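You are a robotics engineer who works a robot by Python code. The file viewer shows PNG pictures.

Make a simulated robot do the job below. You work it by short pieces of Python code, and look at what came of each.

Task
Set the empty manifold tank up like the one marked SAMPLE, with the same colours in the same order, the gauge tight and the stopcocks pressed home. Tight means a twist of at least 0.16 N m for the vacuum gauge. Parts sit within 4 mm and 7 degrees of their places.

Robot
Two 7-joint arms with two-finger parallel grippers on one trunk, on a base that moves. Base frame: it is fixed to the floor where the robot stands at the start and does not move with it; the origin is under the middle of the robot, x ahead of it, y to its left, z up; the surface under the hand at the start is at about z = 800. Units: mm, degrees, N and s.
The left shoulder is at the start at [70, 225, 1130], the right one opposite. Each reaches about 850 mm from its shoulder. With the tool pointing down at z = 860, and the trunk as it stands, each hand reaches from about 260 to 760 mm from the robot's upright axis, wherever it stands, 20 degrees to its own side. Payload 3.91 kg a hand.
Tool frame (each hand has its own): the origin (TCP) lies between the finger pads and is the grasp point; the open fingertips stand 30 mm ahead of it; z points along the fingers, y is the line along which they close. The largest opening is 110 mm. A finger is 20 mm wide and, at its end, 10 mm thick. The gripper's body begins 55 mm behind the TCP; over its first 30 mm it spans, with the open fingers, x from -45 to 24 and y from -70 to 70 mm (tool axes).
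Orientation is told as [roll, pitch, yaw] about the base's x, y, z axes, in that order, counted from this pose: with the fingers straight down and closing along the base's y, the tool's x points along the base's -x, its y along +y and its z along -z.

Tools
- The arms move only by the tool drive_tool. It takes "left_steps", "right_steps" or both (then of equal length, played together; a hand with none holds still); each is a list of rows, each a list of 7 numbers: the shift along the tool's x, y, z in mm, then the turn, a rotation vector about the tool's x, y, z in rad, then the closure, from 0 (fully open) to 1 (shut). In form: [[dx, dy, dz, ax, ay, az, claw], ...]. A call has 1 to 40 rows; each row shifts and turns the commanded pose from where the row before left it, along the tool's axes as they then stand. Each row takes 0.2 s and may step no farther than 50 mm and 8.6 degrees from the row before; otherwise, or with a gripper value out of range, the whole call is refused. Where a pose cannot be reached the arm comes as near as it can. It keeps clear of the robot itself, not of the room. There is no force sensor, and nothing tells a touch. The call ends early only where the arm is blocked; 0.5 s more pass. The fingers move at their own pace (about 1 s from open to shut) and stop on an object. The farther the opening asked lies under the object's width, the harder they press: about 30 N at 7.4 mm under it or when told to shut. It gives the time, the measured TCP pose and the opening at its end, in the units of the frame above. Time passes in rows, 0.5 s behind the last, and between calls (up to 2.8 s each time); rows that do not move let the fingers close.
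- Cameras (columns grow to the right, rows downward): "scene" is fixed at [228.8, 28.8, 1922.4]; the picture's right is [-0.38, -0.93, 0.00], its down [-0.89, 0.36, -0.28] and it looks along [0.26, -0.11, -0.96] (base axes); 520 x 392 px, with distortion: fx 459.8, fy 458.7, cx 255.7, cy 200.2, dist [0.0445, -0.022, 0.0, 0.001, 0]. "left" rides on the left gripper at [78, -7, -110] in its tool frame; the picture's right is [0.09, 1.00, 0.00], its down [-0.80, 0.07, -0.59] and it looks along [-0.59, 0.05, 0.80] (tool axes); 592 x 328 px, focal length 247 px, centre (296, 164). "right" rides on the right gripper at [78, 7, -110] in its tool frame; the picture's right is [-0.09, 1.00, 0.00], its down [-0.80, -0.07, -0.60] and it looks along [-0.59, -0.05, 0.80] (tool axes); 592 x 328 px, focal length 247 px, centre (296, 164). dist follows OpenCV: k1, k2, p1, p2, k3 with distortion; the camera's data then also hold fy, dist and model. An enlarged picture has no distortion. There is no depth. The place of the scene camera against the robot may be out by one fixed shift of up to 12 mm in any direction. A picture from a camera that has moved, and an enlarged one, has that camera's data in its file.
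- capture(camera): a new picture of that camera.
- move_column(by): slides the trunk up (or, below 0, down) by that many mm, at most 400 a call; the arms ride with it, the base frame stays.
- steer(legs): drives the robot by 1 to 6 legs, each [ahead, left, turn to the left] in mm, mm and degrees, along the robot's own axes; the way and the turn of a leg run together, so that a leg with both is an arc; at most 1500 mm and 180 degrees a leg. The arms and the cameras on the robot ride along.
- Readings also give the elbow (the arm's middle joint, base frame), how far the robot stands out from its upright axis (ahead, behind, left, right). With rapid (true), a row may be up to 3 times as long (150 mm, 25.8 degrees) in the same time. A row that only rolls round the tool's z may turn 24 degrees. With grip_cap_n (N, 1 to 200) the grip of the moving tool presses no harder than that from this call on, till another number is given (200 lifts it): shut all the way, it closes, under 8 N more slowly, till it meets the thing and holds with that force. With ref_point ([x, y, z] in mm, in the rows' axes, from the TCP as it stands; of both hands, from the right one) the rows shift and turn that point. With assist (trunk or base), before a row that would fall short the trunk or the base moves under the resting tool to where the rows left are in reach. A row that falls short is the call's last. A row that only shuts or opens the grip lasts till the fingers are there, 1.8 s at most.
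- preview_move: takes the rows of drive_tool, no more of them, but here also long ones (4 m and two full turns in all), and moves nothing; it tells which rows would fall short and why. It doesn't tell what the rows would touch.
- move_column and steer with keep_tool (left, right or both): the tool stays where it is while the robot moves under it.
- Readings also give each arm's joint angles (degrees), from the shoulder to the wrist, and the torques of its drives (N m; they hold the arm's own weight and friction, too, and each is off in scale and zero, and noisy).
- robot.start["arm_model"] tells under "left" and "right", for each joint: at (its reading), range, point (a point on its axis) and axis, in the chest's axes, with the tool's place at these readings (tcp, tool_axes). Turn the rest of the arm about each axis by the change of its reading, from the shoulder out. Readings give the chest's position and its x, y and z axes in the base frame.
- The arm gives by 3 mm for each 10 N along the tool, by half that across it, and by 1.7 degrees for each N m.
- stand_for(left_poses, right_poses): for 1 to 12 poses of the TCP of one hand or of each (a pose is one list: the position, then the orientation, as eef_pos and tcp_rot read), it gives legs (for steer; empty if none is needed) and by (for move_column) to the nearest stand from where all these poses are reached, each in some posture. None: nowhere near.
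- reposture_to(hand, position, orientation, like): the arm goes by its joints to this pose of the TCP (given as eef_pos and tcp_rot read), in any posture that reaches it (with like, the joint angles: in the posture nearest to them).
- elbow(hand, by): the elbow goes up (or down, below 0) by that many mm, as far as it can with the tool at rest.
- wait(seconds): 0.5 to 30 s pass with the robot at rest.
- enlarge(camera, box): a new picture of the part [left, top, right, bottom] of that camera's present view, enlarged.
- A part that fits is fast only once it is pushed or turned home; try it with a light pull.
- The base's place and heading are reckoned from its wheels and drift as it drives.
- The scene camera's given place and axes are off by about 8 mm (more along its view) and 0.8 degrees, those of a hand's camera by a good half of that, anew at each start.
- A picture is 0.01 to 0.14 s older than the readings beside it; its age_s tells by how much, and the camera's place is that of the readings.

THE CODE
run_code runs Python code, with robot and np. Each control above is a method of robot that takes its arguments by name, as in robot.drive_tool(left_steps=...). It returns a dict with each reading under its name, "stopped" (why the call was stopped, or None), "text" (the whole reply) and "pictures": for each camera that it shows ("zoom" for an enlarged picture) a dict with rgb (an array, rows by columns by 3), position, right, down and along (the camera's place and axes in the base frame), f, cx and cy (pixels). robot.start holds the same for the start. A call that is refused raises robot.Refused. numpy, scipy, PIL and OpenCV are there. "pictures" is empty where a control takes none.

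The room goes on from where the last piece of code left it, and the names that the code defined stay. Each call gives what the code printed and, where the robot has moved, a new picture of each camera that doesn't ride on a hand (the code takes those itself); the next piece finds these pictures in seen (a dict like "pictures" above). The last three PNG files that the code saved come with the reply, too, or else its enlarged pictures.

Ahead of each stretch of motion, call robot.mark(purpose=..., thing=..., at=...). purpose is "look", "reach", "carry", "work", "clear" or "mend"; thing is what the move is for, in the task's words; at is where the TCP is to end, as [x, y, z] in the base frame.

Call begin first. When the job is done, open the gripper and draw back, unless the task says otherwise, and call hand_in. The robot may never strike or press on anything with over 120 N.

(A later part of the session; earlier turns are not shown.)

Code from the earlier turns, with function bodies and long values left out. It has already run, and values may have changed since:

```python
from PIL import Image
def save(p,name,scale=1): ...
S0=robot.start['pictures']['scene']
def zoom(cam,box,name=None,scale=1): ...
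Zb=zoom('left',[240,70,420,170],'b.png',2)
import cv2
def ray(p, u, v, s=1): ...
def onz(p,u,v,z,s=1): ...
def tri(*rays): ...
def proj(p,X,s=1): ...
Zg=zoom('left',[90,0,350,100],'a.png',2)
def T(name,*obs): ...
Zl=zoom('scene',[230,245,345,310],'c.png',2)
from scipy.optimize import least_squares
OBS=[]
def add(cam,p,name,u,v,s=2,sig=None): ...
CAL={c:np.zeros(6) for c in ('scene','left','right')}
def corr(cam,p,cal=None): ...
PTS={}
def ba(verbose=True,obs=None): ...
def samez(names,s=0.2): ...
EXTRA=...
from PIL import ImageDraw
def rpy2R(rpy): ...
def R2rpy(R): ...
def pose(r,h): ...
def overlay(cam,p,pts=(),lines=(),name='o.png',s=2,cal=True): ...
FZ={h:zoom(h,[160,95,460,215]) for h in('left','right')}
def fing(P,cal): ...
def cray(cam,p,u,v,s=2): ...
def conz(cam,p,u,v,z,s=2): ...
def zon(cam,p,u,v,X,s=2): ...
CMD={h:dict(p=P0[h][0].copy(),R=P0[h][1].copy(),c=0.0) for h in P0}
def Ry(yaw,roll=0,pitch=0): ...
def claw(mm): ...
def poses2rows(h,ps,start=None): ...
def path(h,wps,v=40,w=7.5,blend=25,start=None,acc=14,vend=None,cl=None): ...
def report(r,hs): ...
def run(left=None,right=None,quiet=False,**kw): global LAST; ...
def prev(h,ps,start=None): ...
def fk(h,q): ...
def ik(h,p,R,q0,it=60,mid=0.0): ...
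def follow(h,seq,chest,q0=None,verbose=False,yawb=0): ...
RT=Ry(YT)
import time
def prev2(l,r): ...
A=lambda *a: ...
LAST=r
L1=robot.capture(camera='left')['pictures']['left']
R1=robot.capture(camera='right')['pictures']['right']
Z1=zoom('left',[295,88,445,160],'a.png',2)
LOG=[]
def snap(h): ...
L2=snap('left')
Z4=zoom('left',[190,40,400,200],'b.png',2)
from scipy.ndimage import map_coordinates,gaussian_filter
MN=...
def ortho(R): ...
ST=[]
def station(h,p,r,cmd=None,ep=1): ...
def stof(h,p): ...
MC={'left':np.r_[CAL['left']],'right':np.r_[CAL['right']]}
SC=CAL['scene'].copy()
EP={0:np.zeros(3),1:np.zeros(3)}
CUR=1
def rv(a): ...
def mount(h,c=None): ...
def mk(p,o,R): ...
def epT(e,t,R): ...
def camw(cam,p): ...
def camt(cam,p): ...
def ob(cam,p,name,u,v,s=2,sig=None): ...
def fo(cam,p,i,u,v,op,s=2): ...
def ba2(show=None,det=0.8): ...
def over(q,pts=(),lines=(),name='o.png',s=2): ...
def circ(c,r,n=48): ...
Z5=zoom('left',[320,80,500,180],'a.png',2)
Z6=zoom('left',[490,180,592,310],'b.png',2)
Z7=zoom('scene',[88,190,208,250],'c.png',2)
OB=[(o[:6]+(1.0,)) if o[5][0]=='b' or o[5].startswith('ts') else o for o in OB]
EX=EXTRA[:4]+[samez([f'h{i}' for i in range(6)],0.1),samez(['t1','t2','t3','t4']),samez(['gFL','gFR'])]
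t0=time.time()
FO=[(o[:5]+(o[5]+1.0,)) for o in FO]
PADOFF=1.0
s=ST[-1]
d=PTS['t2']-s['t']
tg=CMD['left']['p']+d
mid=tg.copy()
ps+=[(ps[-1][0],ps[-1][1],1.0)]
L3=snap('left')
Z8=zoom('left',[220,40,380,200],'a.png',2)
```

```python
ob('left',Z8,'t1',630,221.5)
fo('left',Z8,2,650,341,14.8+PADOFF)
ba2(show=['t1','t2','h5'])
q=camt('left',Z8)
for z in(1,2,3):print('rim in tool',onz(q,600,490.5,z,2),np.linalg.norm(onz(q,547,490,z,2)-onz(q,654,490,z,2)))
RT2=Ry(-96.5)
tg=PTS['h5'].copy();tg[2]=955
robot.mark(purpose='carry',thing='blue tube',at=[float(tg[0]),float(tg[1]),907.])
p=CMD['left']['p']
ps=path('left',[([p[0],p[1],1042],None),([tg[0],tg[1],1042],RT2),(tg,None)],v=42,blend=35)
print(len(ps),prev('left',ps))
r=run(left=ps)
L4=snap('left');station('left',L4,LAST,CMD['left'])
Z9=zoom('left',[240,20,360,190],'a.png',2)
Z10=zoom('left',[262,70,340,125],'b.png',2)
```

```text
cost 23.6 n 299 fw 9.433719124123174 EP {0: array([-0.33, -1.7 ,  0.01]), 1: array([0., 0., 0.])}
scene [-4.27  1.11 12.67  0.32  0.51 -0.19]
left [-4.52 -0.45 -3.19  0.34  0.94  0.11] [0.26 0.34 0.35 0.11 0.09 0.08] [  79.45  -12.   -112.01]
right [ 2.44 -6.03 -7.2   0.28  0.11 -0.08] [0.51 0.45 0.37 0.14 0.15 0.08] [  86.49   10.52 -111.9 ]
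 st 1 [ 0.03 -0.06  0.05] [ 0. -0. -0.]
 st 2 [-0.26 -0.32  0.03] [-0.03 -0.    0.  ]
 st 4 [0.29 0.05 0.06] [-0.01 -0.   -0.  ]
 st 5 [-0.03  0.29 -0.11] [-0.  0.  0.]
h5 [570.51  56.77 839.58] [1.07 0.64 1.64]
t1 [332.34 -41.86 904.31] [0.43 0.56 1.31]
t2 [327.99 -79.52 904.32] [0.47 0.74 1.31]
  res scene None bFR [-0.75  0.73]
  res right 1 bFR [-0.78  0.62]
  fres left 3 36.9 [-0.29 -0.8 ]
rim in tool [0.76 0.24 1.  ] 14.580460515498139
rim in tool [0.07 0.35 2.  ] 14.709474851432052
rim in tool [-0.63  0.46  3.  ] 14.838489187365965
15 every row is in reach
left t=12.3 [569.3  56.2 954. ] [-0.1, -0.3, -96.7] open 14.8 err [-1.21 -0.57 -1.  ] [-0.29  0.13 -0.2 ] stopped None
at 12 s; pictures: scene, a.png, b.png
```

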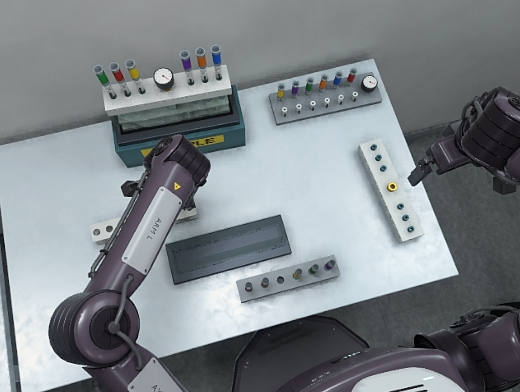

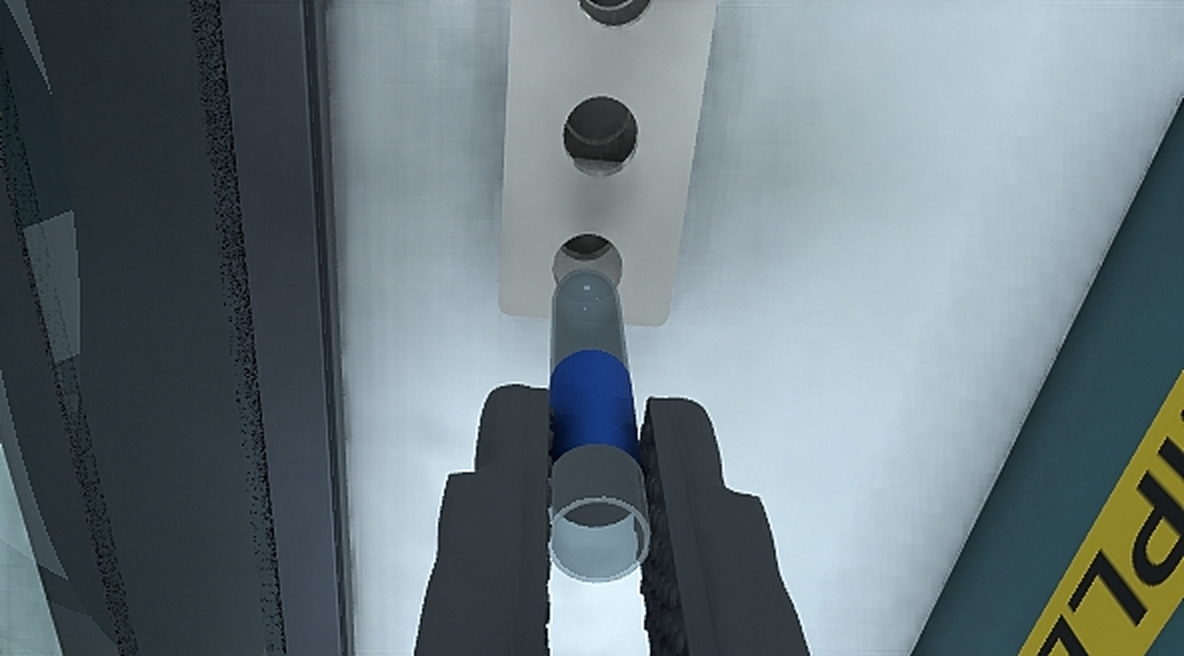

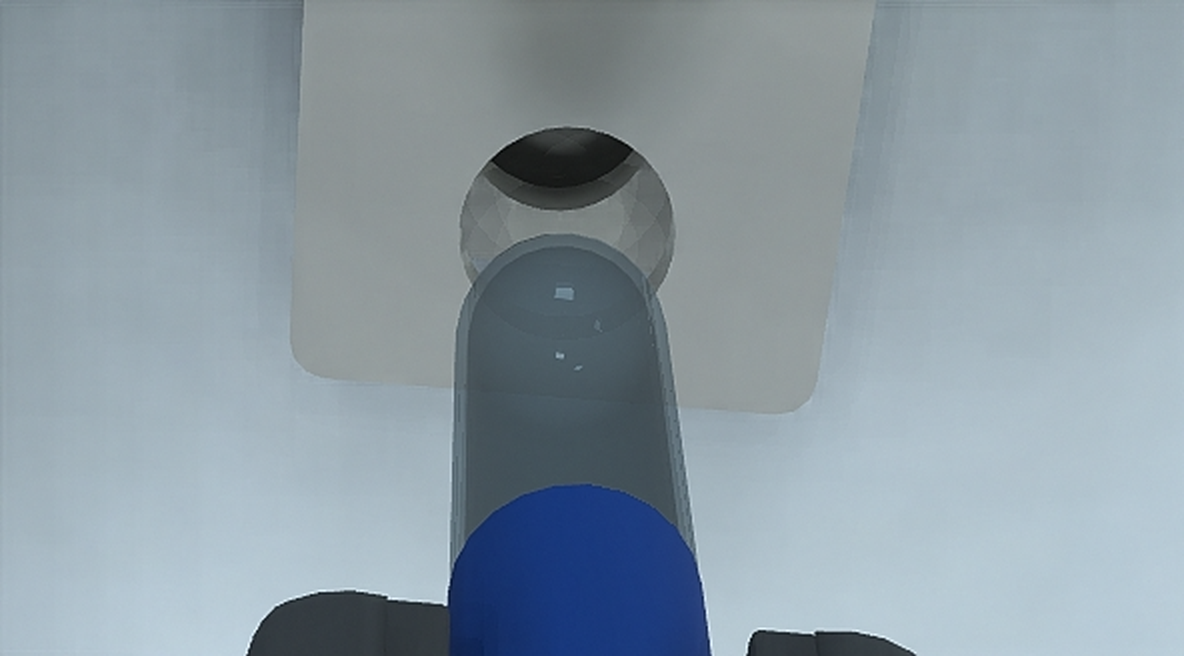

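```python
ob('left',Z10,'h5',567.5,233);ob('left',Z9,'h4',600.5,136.5)
ba2(show=['h'])
s=ST[-1];print('hole in tool',s['R'].T@(PTS['h5']-s['t']),'world off',PTS['h5']-s['t'])
q=camt('left',Z10)
for z in(90,94,98):print('tip',onz(q,561,336,z,2),np.linalg.norm(onz(q,455,336,z,2)-onz(q,668,336,z,2)))
for z in(114,115,116):print('hole',onz(q,567.5,233,z,2),np.linalg.norm(onz(q,460,233,z,2)-onz(q,675,233,z,2)))
q=camt('left',Z9)
over(q,lines=[circ([0,0,2],7.4),circ([0,0,95],7.4),circ([0,0,115],8.2),circ([0,0,60],7.4)],name='a.png')
```

```text
cost 23.7 n 309 fw 9.433962588932822 EP {0: array([-0.3 , -1.72,  0.  ]), 1: array([0., 0., 0.])}
scene [-4.35  1.15 12.78  0.33  0.52 -0.18]
left [-4.49 -0.47 -3.2   0.33  0.93  0.12] [0.25 0.33 0.35 0.11 0.08 0.08] [  79.47  -11.97 -112.01]
right [ 2.44 -6.04 -7.21  0.28  0.11 -0.08] [0.45 0.44 0.37 0.14 0.13 0.08] [  86.49   10.53 -111.9 ]
 st 2 [-0.23 -0.39  0.03] [-0.03 -0.01 -0.  ]
 st 4 [0.31 0.01 0.09] [-0.01 -0.01 -0.01]
 st 5 [-0.01  0.24 -0.09] [-0.  0.  0.]
 st 6 [-0.07  0.14 -0.04] [0. 0. 0.]
h0 [595.29 279.15 839.67] [0.82 0.81 1.12]
h1 [591.9  249.38 839.67] [0.76 0.71 1.12]
h2 [588.62 219.59 839.67] [0.76 0.69 1.12]
h3 [577.11 116.29 839.68] [0.62 0.53 1.12]
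h4 [573.77  86.37 839.67] [0.56 0.49 1.12]
h5 [570.56  56.61 839.67] [0.55 0.5  1.11]
  res scene None bFR [-0.76  0.73]
  res right 1 bFR [-0.77  0.62]
  fres left 3 36.9 [-0.29 -0.81]
hole in tool [  0.59   0.9  114.76] world off [   0.9    -0.1  -114.76]
tip [ 1.77 -0.19 90.  ] 15.125289058577895
tip [ 0.23  0.05 94.  ] 15.424784934543805
tip [-1.31  0.28 98.  ] 15.724280810509718
hole [  0.84   0.87 114.  ] 16.724888633554933
hole [  0.5    0.93 115.  ] 16.79888929739465
hole [  0.15   0.98 116.  ] 16.87288996123436
at 12 s; pictures: a.png
```

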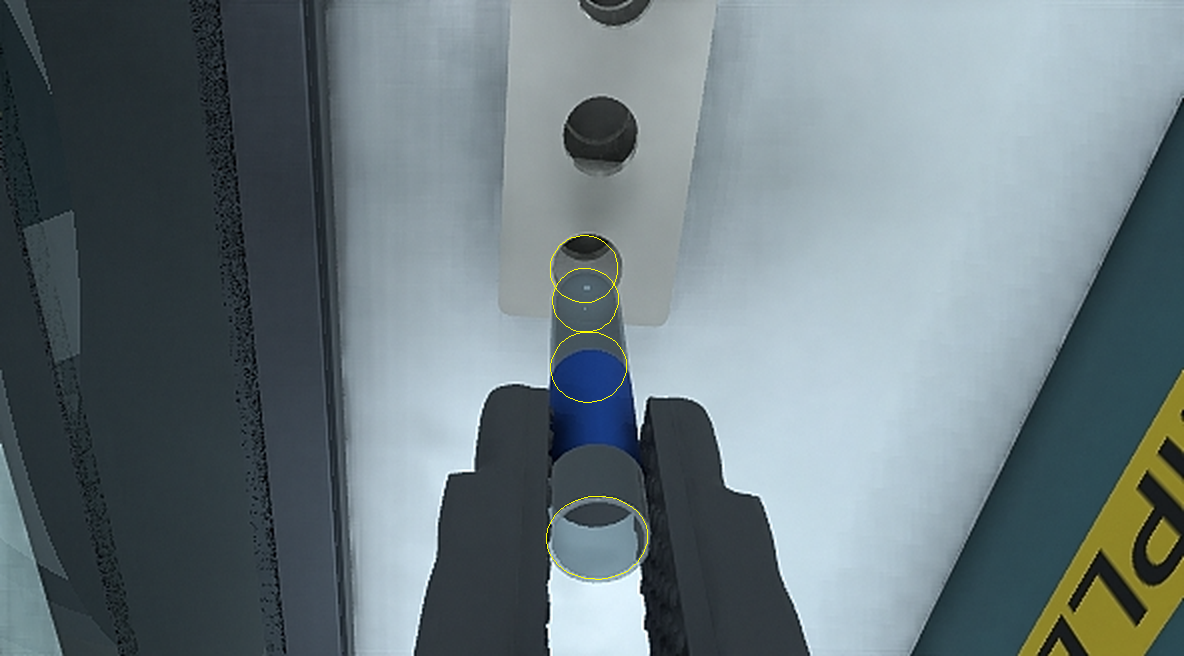

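```python
def tmove(h,dx,dy): return CMD[h]['R']@np.array([dx,dy,0])
p=CMD['left']['p']+tmove('left',0.4,0.85)
ps=path('left',[([p[0],p[1],947],None),([p[0],p[1],906.5],None)],v=12,acc=6,blend=3)
r=run(left=ps)
L5=snap('left');station('left',L5,LAST,CMD['left'])
Z11=zoom('left',[240,20,360,190],'a.png',2)
print(r['left_joint torques'])
```

```text
left t=13.9 [570.6  57.2 907.3] [-0.1, -0.3, -96.7] open 14.8 err [-0.8   0.13  0.8 ] [-0.29  0.13 -0.2 ] stopped None
[20.34, 0.0, 6.47, -3.16, 0.19, -0.03, 0.21]
at 14 s; pictures: scene, a.png
```

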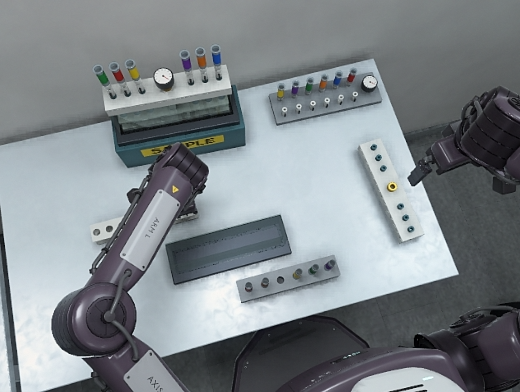

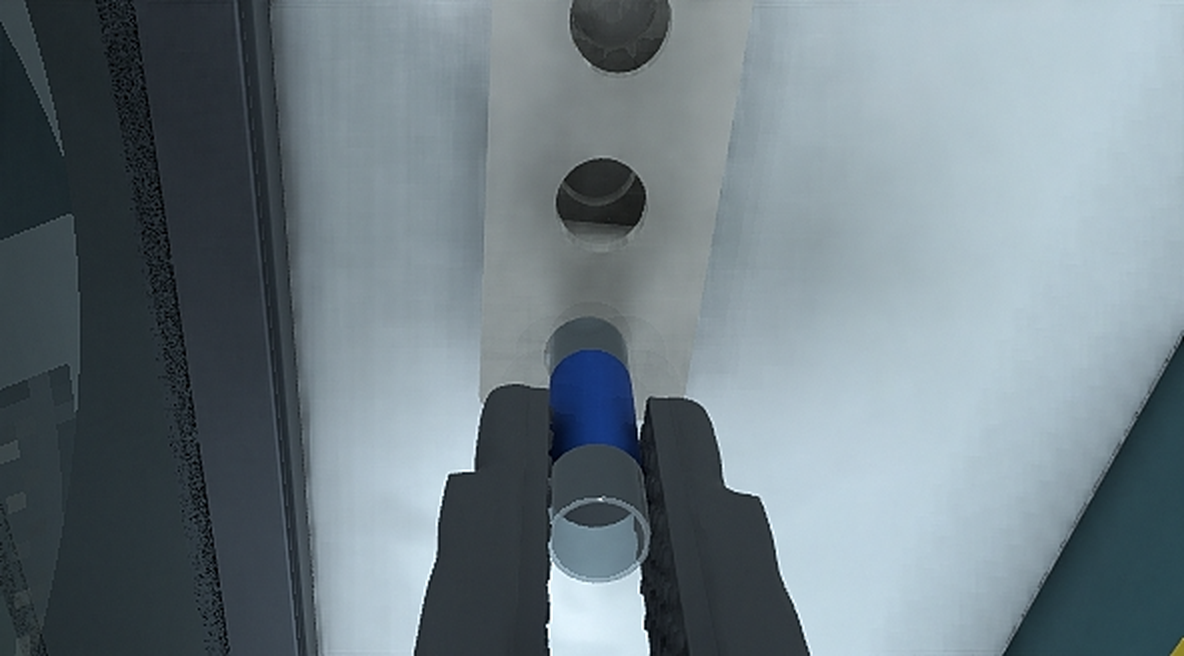

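```python
ob('left',Z11,'h4',601.5,204.5);ob('left',Z11,'h3',620,22)
for n,uv in(('t0',(170,467)),('t5',(924,259))): PTS[n]=onz(camw('scene',Zl),*uv,904.3,2)
print([PTS[f't{i}'] for i in range(6)])
def hold(ps,c,n=1): return ps+[(ps[-1][0],ps[-1][1],c)]*n
def here(h,c,n=1): return [(CMD[h]['p'].copy(),CMD[h]['R'].copy(),c)]*n
def fitcirc(q,c,r,arcs=((0,360),),w=1.6,pol=0,fitr=False,it=3,n=72,ch=None):
    """fit centre (x,y) of a circle lying in a plane z=const of q's frame. pol +1: brighter outside"""
    g=np.asarray(q['rgb']).astype(float);g=g.mean(2) if ch is None else g@np.array(ch,float);g=gaussian_filter(g,1.0)
    c=np.array(c,float);a=np.radians(np.concatenate([np.arange(a0,a1,360/n) for a0,a1 in arcs]));U=np.c_[np.cos(a),np.sin(a),0*a]
    for k in range(it):
        ds=np.linspace(-w,w,41)
        X=c+(r+ds)[None,:,None]*U[:,None,:];uv=proj(q,X)
        val=map_coordinates(g,[uv[...,1]-.5,uv[...,0]-.5],order=1,mode='nearest');gr=np.gradient(val,axis=1)
        gr=np.abs(gr) if pol==0 else gr*pol
        j=gr.argmax(1);wt=gr.max(1);ok=wt>0.25*np.median(wt)
        E=(c+(r+ds[j])[:,None]*U)[ok]
        f=lambda x:np.linalg.norm(E[:,:2]-x[:2],axis=1)-(x[2] if fitr else r)
        s=least_squares(f,[c[0],c[1],r],loss='cauchy',f_scale=0.15);c[:2]=s.x[:2]
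        if fitr:r=s.x[2]
        w=max(w*0.6,0.6)
    return c,r,float(np.median(np.abs(s.fun)))
def fetch_tube(n,name):
    h='left';p=CMD[h]['p'].copy()
    robot.mark(purpose='clear',thing=HELD,at=[float(p[0]),float(p[1]),975.])
    run(left=here(h,claw(36)),quiet=True)
    tg=PTS[n].copy();tg[2]=906
    robot.mark(purpose='reach',thing=name,at=list(map(float,tg)))
    ps=path(h,[([p[0],p[1],985],None),([tg[0],tg[1],985],RT),(tg,None)],v=42,blend=35,acc=12)
    ps=hold(ps,ps[-1][2]);ps=hold(ps,1.0)
    t=prev(h,ps);print(len(ps),t)
    if 'every row' not in t: return
    r=run(left=ps);p=snap(h);station(h,p,LAST,CMD[h])
    z=zoom(h,[240,20,360,190],'a.png',2)
    return z
def carry_tube(hn,name):
    global HELD;HELD=name
    h='left';tg=PTS[hn]+HOFF;tg[2]=950
    robot.mark(purpose='carry',thing=name,at=[float(tg[0]),float(tg[1]),906.])
    p=CMD[h]['p']
    ps=path(h,[([p[0],p[1],1046],None),([tg[0],tg[1],1046],RT2),(tg,None)],v=42,blend=35)
    t=prev(h,ps);print(len(ps),t)
    if 'every row' not in t: return
    run(left=ps);p=snap(h);station(h,p,LAST,CMD[h])
    z=zoom(h,[250,60,350,150]);q=camt(h,z)
    zz=CMD[h]['p'][2]-0.3-839.7
    c,r,e=fitcirc(q,[0,0,zz],8.4,arcs=((-75,75),),w=2.5,pol=1);print('hole in tool',c,r,e)
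    over(q,lines=[circ(c,8.4),circ([0,0,94.5],7.7)],name='b.png')
    return c
HOFF=np.array([0.6,0.3,0]);HELD='blue tube'
z=fetch_tube('t1','orange tube')
```

```text
[array([336.42,  -4.63, 904.3 ]), array([332.37, -41.9 , 904.33]), array([328.01, -79.56, 904.34]), array([ 323.21, -117.23,  904.31]), array([ 318.71, -154.81,  904.31]), array([ 313.94, -192.54,  904.3 ])]
15 every row is in reach
left t=19.2 [331.6 -44.1 905.3] [0.0, 0.1, -96.7] open 14.6 err [-0.77 -2.2  -0.7 ] [ 0.1  -0.01  0.2 ] stopped None
at 19 s; pictures: scene, a.png
```

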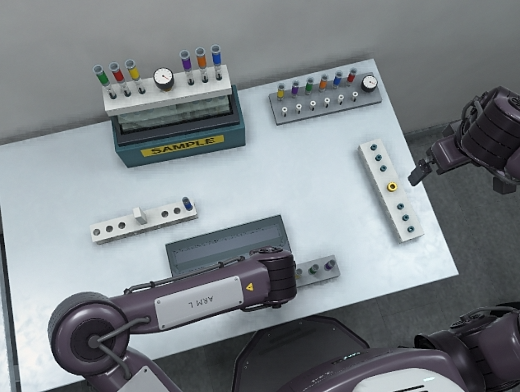

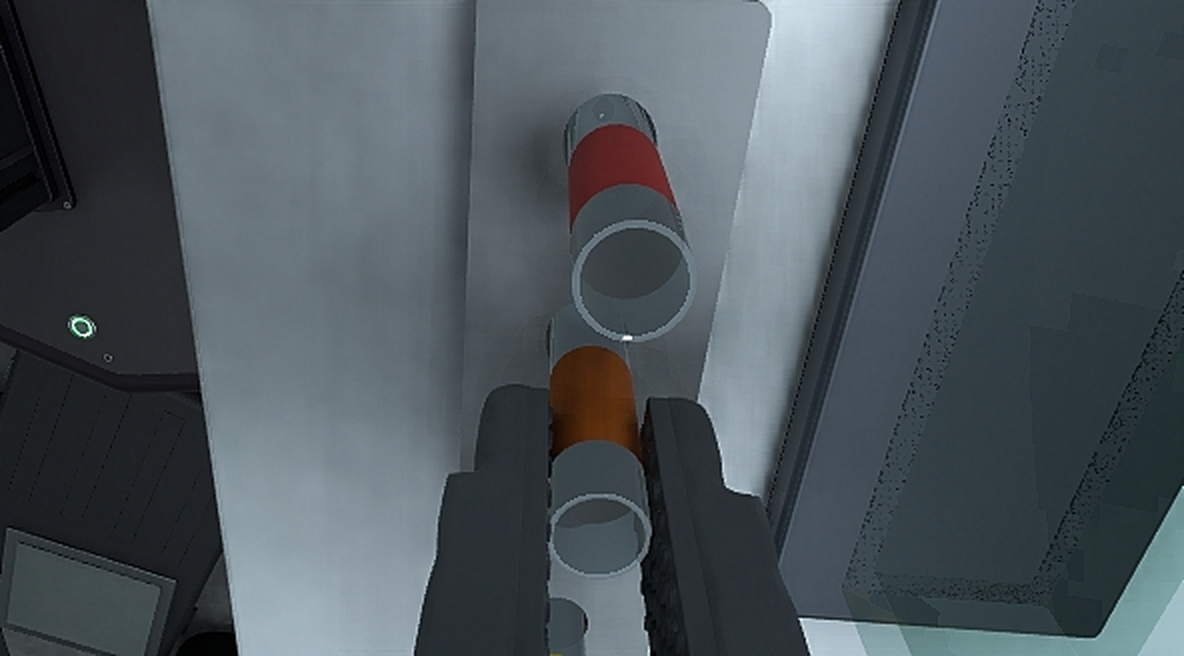

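```python
ob('left',z,'t0',633,280);ob('scene',Zl,'t0',170,467)
c=carry_tube('h4','orange tube')
```

```text
15 every row is in reach
left t=22.6 [572.3  87.8 951.5] [0.4, -0.3, -96.3] open 14.6 err [-2.07  1.13  1.5 ] [-0.34 -0.36  0.2 ] stopped None
hole in tool [ -1.7   -0.73 110.  ] 8.4 0.02251074341931858
at 23 s; pictures: scene, b.png
```

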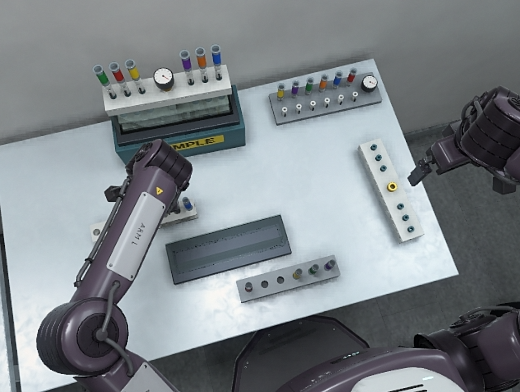

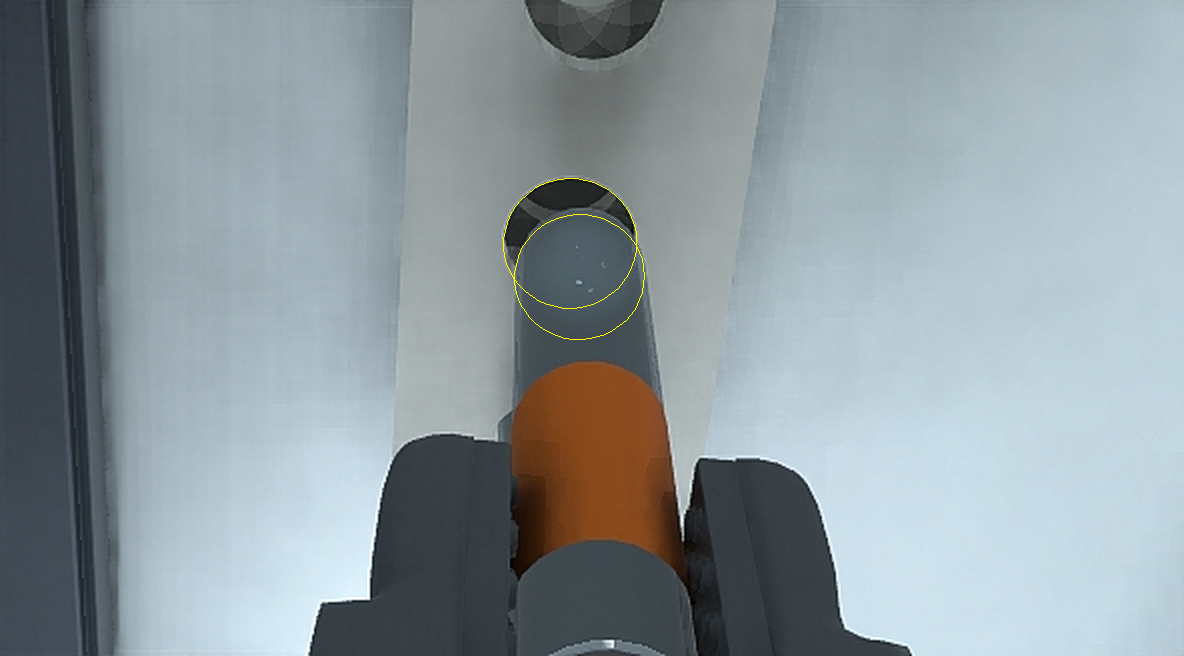

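```python
def insert_tube(dx,dy):
    h='left';p=CMD[h]['p']+tmove(h,dx,dy)
    ps=path(h,[([p[0],p[1],946],None),([p[0],p[1],906.3],None)],v=12,acc=5,blend=2)
    r=run(left=ps);pp=snap(h);station(h,pp,LAST,CMD[h])
    z=zoom(h,[240,20,360,190],'c.png',2);q=camt(h,z)
    c,rr,e=fitcirc(q,[0,0,2],7.4,arcs=((-60,60),(120,240)),w=2.5,pol=-1)
    dz=np.mean(ST[-1]['ts'][:2],0)[2]-CMD[h]['p'][2]
    print('rim',c,e,'dz',dz)
    return abs(c[0])<2.5 and dz<2
ok=insert_tube(-1.9,-0.7)
if ok: z=fetch_tube('t5','purple tube')
```

```text
left t=24.2 [571.6  85.9 908.2] [0.3, -0.3, -96.3] open 14.6 err [-1.86  1.04  1.9 ] [-0.33 -0.26  0.2 ] stopped None
rim [ 0.24 -0.16  2.  ] 0.21694357928497254 dz 1.1051636814324866
18 every row is in reach
left t=29.9 [ 312.4 -194.7  905.3] [0.3, -0.2, -96.7] open 14.8 err [-1.54 -2.16 -0.7 ] [-0.23 -0.27  0.2 ] stopped None
at 30 s; pictures: scene, c.png, a.png
```

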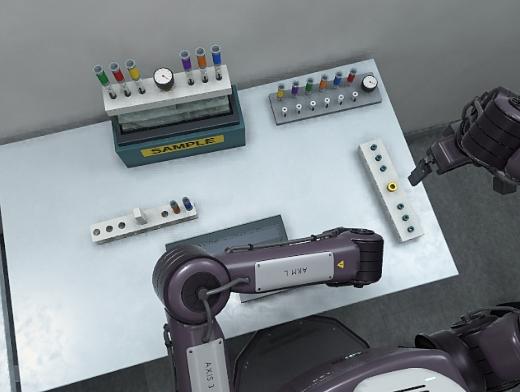

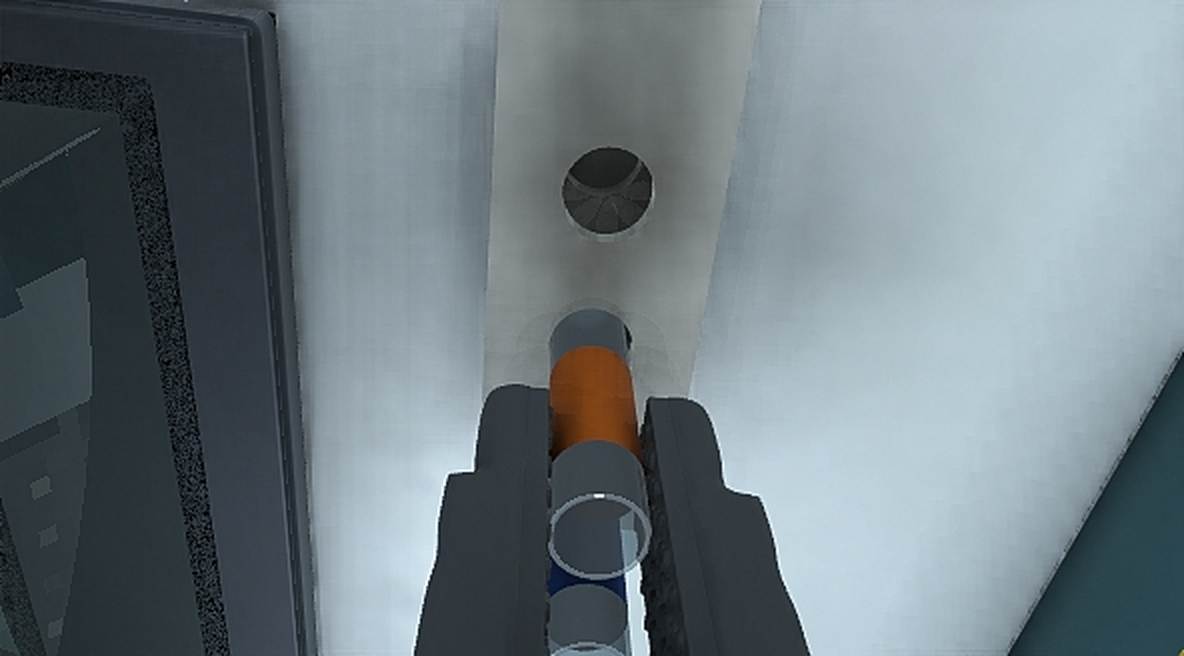

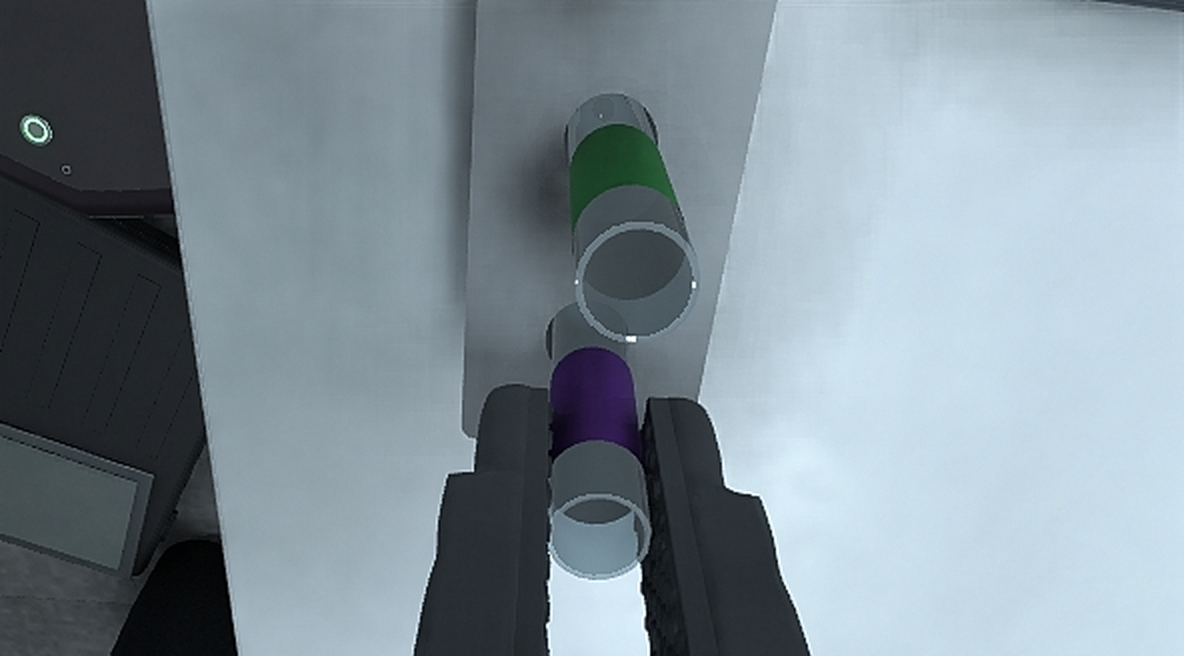

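```python
HOFF=np.array([0.,-0.3,0])
c=carry_tube('h3','purple tube')
```

```text
18 every row is in reach
left t=34.1 [576.9 115.5 951. ] [-0.1, -0.2, -96.3] open 14.8 err [-0.21 -0.49  1.  ] [-0.19  0.12  0.2 ] stopped None
hole in tool [  0.62  -0.13 110.  ] 8.4 0.026419144694237673
at 34 s; pictures: scene, b.png
```

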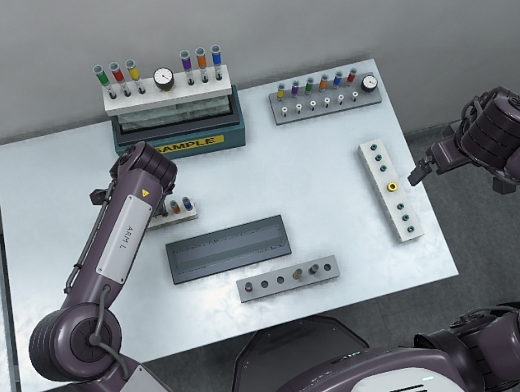

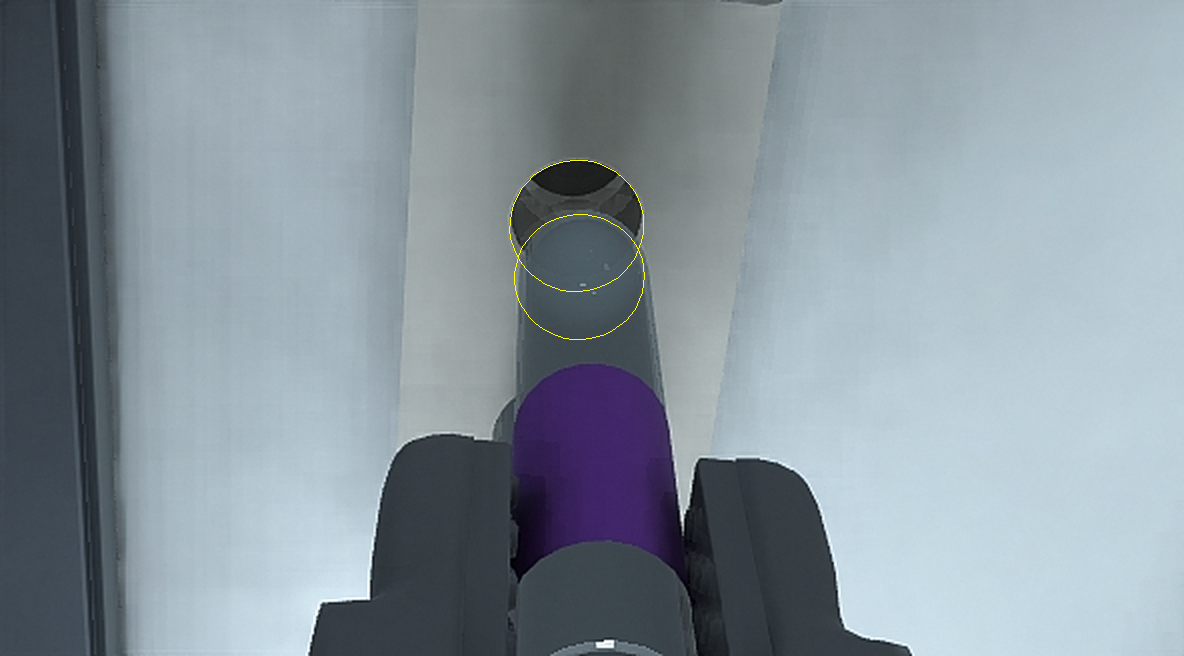

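```python
ok=insert_tube(0.4,-0.4)
if ok: z=fetch_tube('t3','yellow tube')
```

```text
left t=35.7 [576.3 117.1 907.2] [-0.2, -0.2, -96.3] open 14.8 err [-0.46  0.66  0.9 ] [-0.18  0.22  0.2 ] stopped None
rim [ 0.26 -0.14  2.  ] 0.23840136054890948 dz 0.8292037274509312
17 every row is in reach
left t=41.5 [ 322.5 -118.9  906.7] [0.1, -0.1, -96.7] open 14.8 err [-0.71 -1.67  0.7 ] [-0.11 -0.09  0.2 ] stopped None
at 42 s; pictures: scene, c.png, a.png
```

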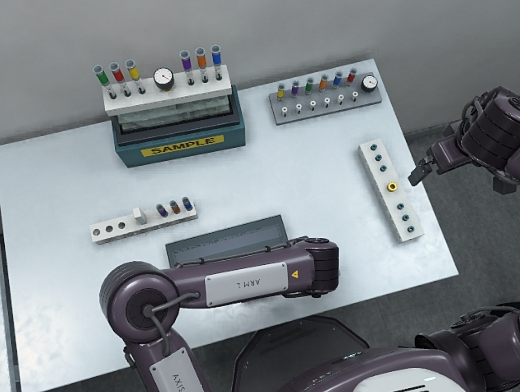

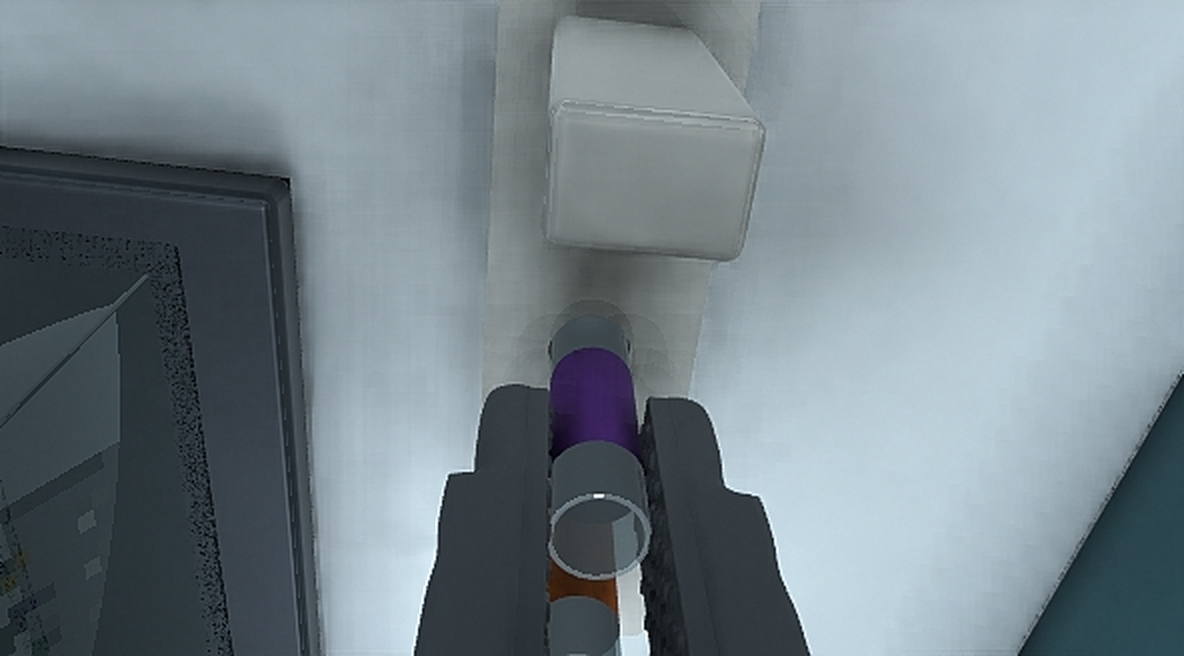

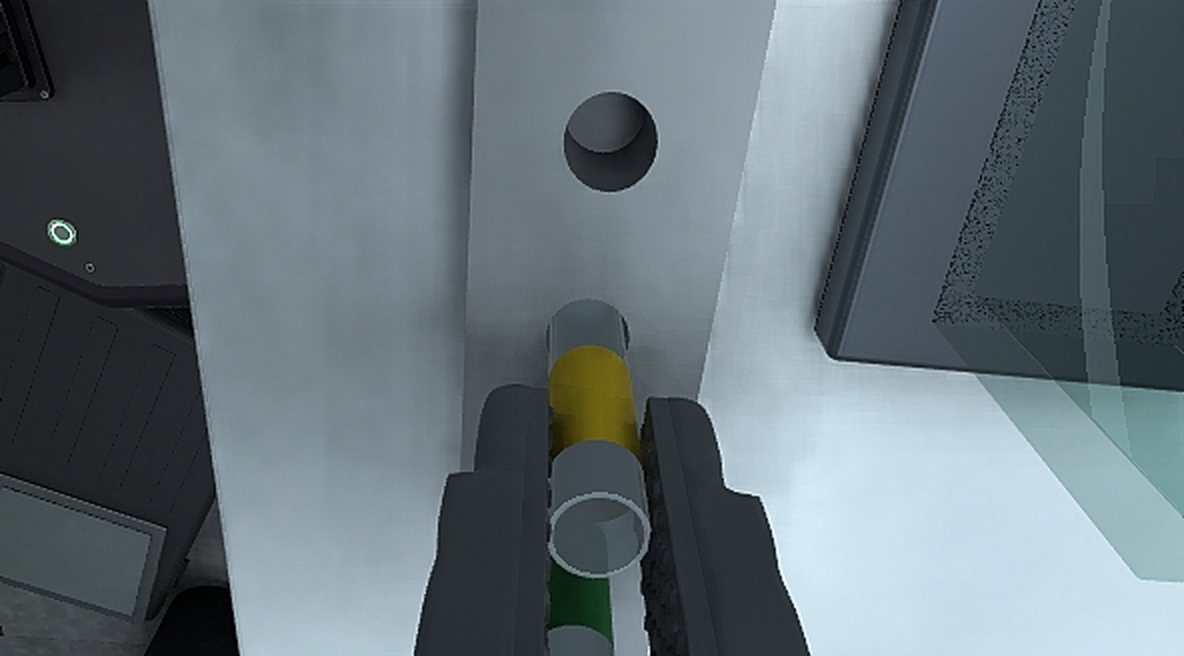

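```python
c=carry_tube('h2','yellow tube')
```

```text
19 every row is in reach
left t=46.5 [587.1 220.  948.2] [-0.1, -0.3, -96.3] open 14.8 err [-1.52  0.71 -1.8 ] [-0.29  0.13  0.2 ] stopped None
hole in tool [  0.13   0.75 110.  ] 8.4 0.037313126347709336
at 47 s; pictures: scene, b.png
```

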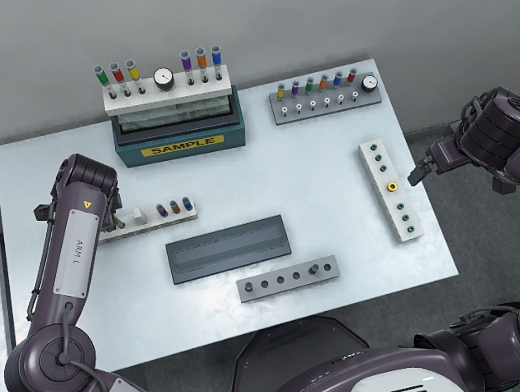

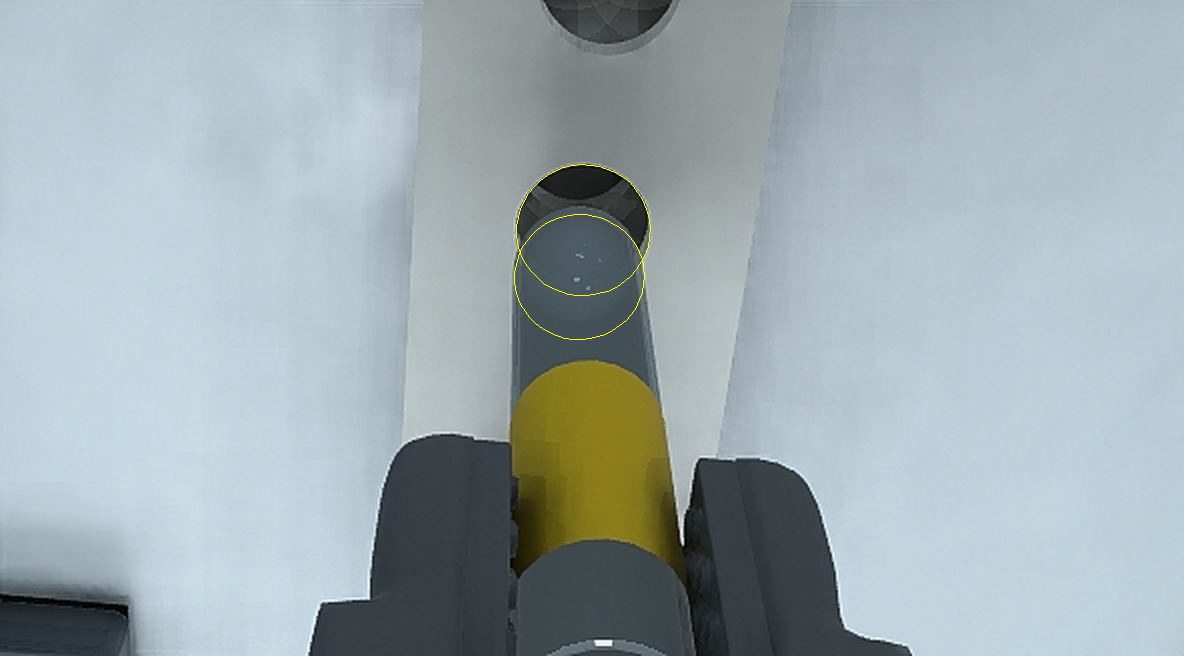

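```python
ok=insert_tube(-0.4,0.8)
PTS['t0'][:2]=[336.7,-4.5]
if ok: z=fetch_tube('t0','red tube')
```

```text
left t=48.0 [586.2 219.6 905.5] [-0.1, -0.3, -96.3] open 14.8 err [-3.17  0.8  -0.8 ] [-0.29  0.13  0.2 ] stopped None
rim [ 0.42 -0.11  2.  ] 0.17779904270491542 dz -0.2759448394267565
17 every row is in reach
left t=54.5 [336.8  -7.4 906.4] [0.1, 0.1, -96.7] open 15.0 err [ 0.1 -2.9  0.4] [ 0.09 -0.11  0.2 ] stopped None
at 55 s; pictures: scene, c.png, a.png
```

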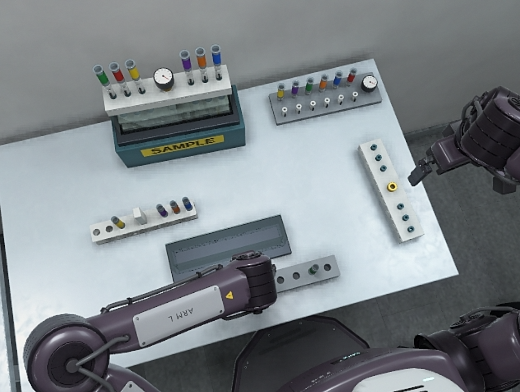

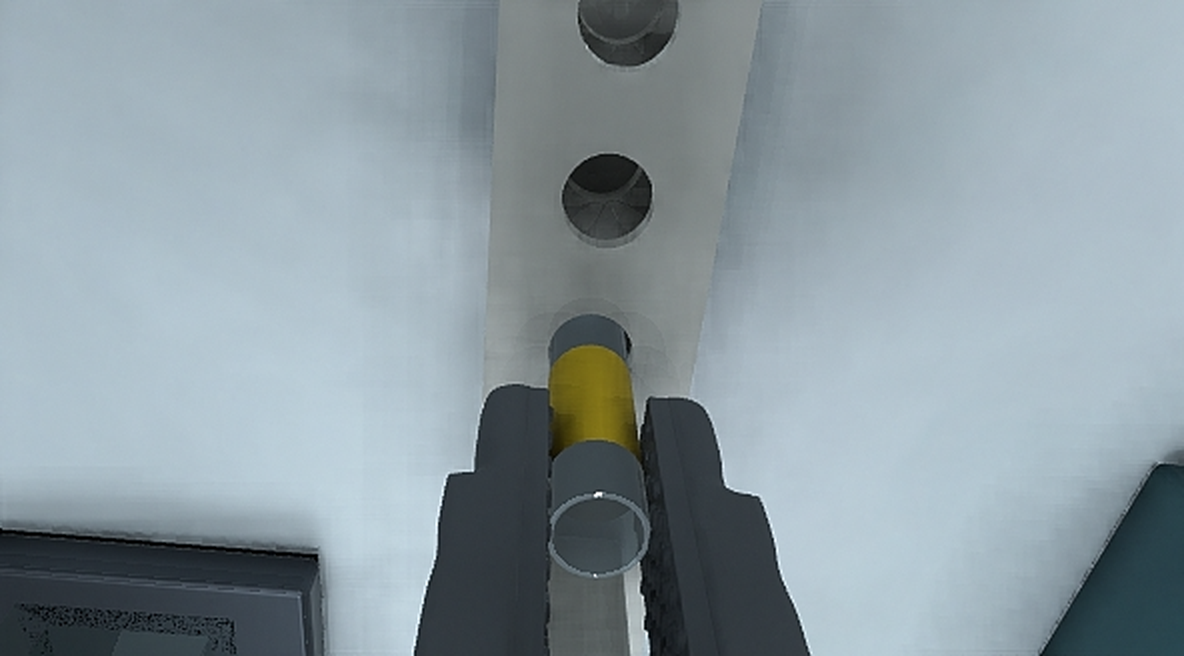

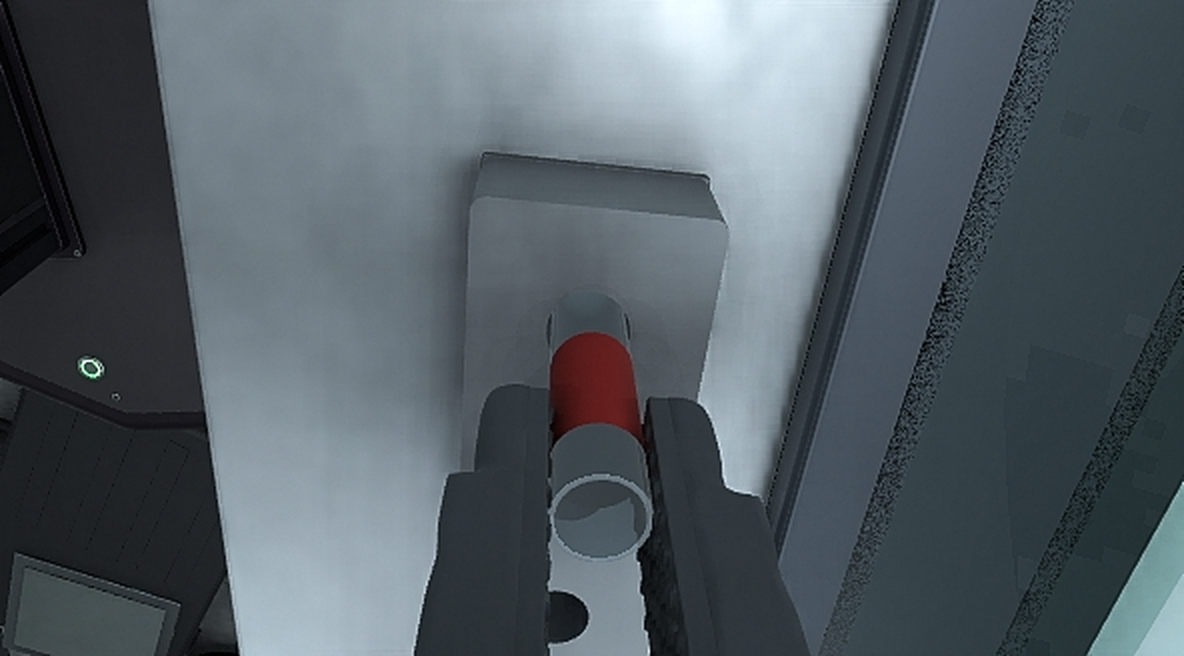

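```python
for lg in LOG:
    if lg['h']!='left':continue
    R2=ortho(lg['Rc'])@MN['left'][1].T;t2=lg['cam']-R2@MN['left'][0]
    print(lg['cp'],lg['t']-lg['cp'],t2-lg['cp'],np.degrees(cv2.Rodrigues(lg['R']@lg['cR'].T)[0].ravel()),np.degrees(cv2.Rodrigues(R2@lg['cR'].T)[0].ravel()))
q=camt('left',z);print(onz(q,601,516,2,2))
```

```text
[ 464.4   17.7 1127.9] [0. 0. 0.] [ 0.43 -2.03 -0.6 ] [0. 0. 0.] [0.   0.05 0.02]
[330. -78. 965.] [-1.2  0.3  0.1] [ 0.63 -0.18  0.22] [-0.1   0.01  0.5 ] [-0.24 -0.28  0.34]
[327.95 -79.75 906.  ] [-0.15 -0.15  0.3 ] [ 0.56 -0.94  1.19] [-0.3   0.04 -0.  ] [-0.36 -0.02 -0.25]
[570.51  56.77 955.  ] [-1.21 -0.57 -1.  ] [-1.01 -0.06 -0.59] [-0.29  0.13 -0.2 ] [-0.3  -0.08 -0.31]
[571.4   57.07 906.5 ] [-0.8   0.13  0.8 ] [-0.18 -0.78 -0.09] [-0.29  0.13 -0.2 ] [-0.31 -0.17 -0.21]
[332.37 -41.9  906.  ] [-0.77 -2.2  -0.7 ] [ 0.38 -2.01 -0.08] [ 0.1  -0.01  0.2 ] [ 0.06 -0.15  0.17]
[574.37  86.67 950.  ] [-2.07  1.13  1.5 ] [-0.64  0.77  1.61] [-0.34 -0.36  0.2 ] [-0.38 -0.42  0.2 ]
[573.46  84.86 906.3 ] [-1.86  1.04  1.9 ] [-2.08  0.47  0.27] [-0.33 -0.26  0.2 ] [-0.28 -0.44  0.13]
[ 313.94 -192.54  906.  ] [-1.54 -2.16 -0.7 ] [-0.48 -2.23 -0.6 ] [-0.23 -0.27  0.2 ] [-0.08 -0.43  0.16]
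[577.11 115.99 950.  ] [-0.21 -0.49  1.  ] [-0.3  -1.24  0.87] [-0.19  0.12  0.2 ] [-0.27  0.12  0.2 ]
[576.76 116.44 906.3 ] [-0.46  0.66  0.9 ] [1.55 0.45 0.77] [-0.18  0.22  0.2 ] [-0.2   0.03  0.22]
[ 323.21 -117.23  906.  ] [-0.71 -1.67  0.7 ] [-0.66 -1.22  1.56] [-0.11 -0.09  0.2 ] [-0.12 -0.31  0.16]
[588.62 219.29 950.  ] [-1.52  0.71 -1.8 ] [-0.36 -1.68 -0.83] [-0.29  0.13  0.2 ] [-0.34 -0.16  0.14]
[589.37 218.8  906.3 ] [-3.17  0.8  -0.8 ] [-1.31  0.26  0.3 ] [-0.29  0.13  0.2 ] [-0.37 -0.18  0.11]
[336.7  -4.5 906. ] [ 0.1 -2.9  0.4] [-0.5  -2.51  2.35] [ 0.09 -0.11  0.2 ] [ 0.11 -0.22  0.03]
[4.06 0.11 2.  ]
at 55 s; pictures: none, as the robot has not moved
```

```python
HOFF=np.array([0.6,-0.3,0])+tmove('left',-3.3,0)
c=carry_tube('h1','red tube')
```

```text
17 every row is in reach
left t=58.9 [590.9 244.8 948.9] [0.1, -0.1, -96.5] open 15.0 err [-1.21 -1.   -1.1 ] [-0.11 -0.09  0.  ] stopped None
hole in tool [  3.52   0.59 110.  ] 8.4 0.028647131645803903
at 59 s; pictures: scene, b.png
```

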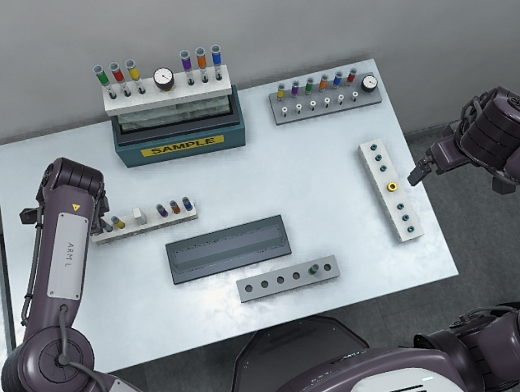

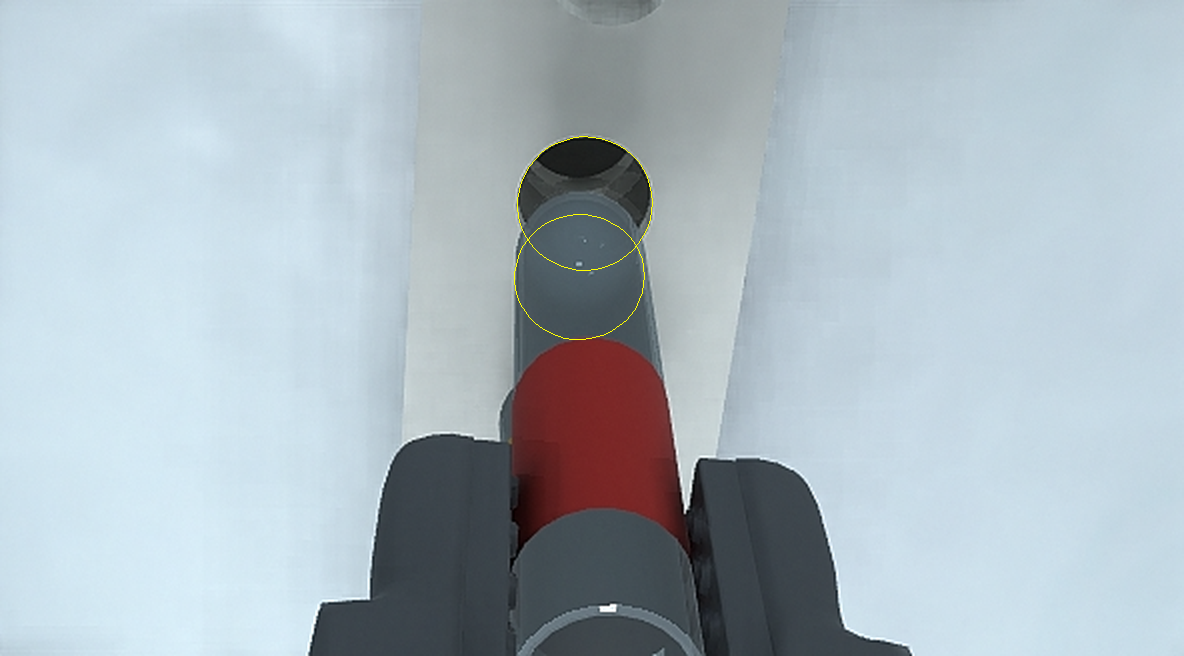

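```python
def insert_tube(dx,dy,x0=0):
    h='left';p=CMD[h]['p']+tmove(h,dx,dy)
    ps=path(h,[([p[0],p[1],946],None),([p[0],p[1],906.3],None)],v=12,acc=5,blend=2)
    r=run(left=ps);pp=snap(h);station(h,pp,LAST,CMD[h])
    z=zoom(h,[240,20,360,190],'c.png',2);q=camt(h,z)
    c,rr,e=fitcirc(q,[x0,0,2],7.4,arcs=((-60,60),(120,240)),w=2.5,pol=-1)
    dz=np.mean(ST[-1]['ts'][:2],0)[2]-CMD[h]['p'][2]
    print('rim',c,e,'dz',dz)
    return abs(c[0]-x0)<2 and dz<2.2
ok=insert_tube(0.8,0.5,4)
t4=PTS['t4'].copy();PTS['t4c']=t4+[0.3,1.5,0]
if ok: z=fetch_tube('t4c','green tube')
```

```text
left t=60.4 [591.3 247.2 905.5] [0.1, -0.1, -96.5] open 15.0 err [-1.39  0.66 -0.8 ] [-0.11 -0.09  0.  ] stopped None
rim [3.59 0.   2.  ] 0.17597817955697703 dz -0.20761792079065344
21 every row is in reach
left t=67.6 [ 319.5 -153.6  905.5] [0.0, 0.1, -96.9] open 14.7 err [ 0.49 -0.29 -0.5 ] [ 0.1  -0.01 -0.  ] stopped None
at 68 s; pictures: scene, c.png, a.png
```

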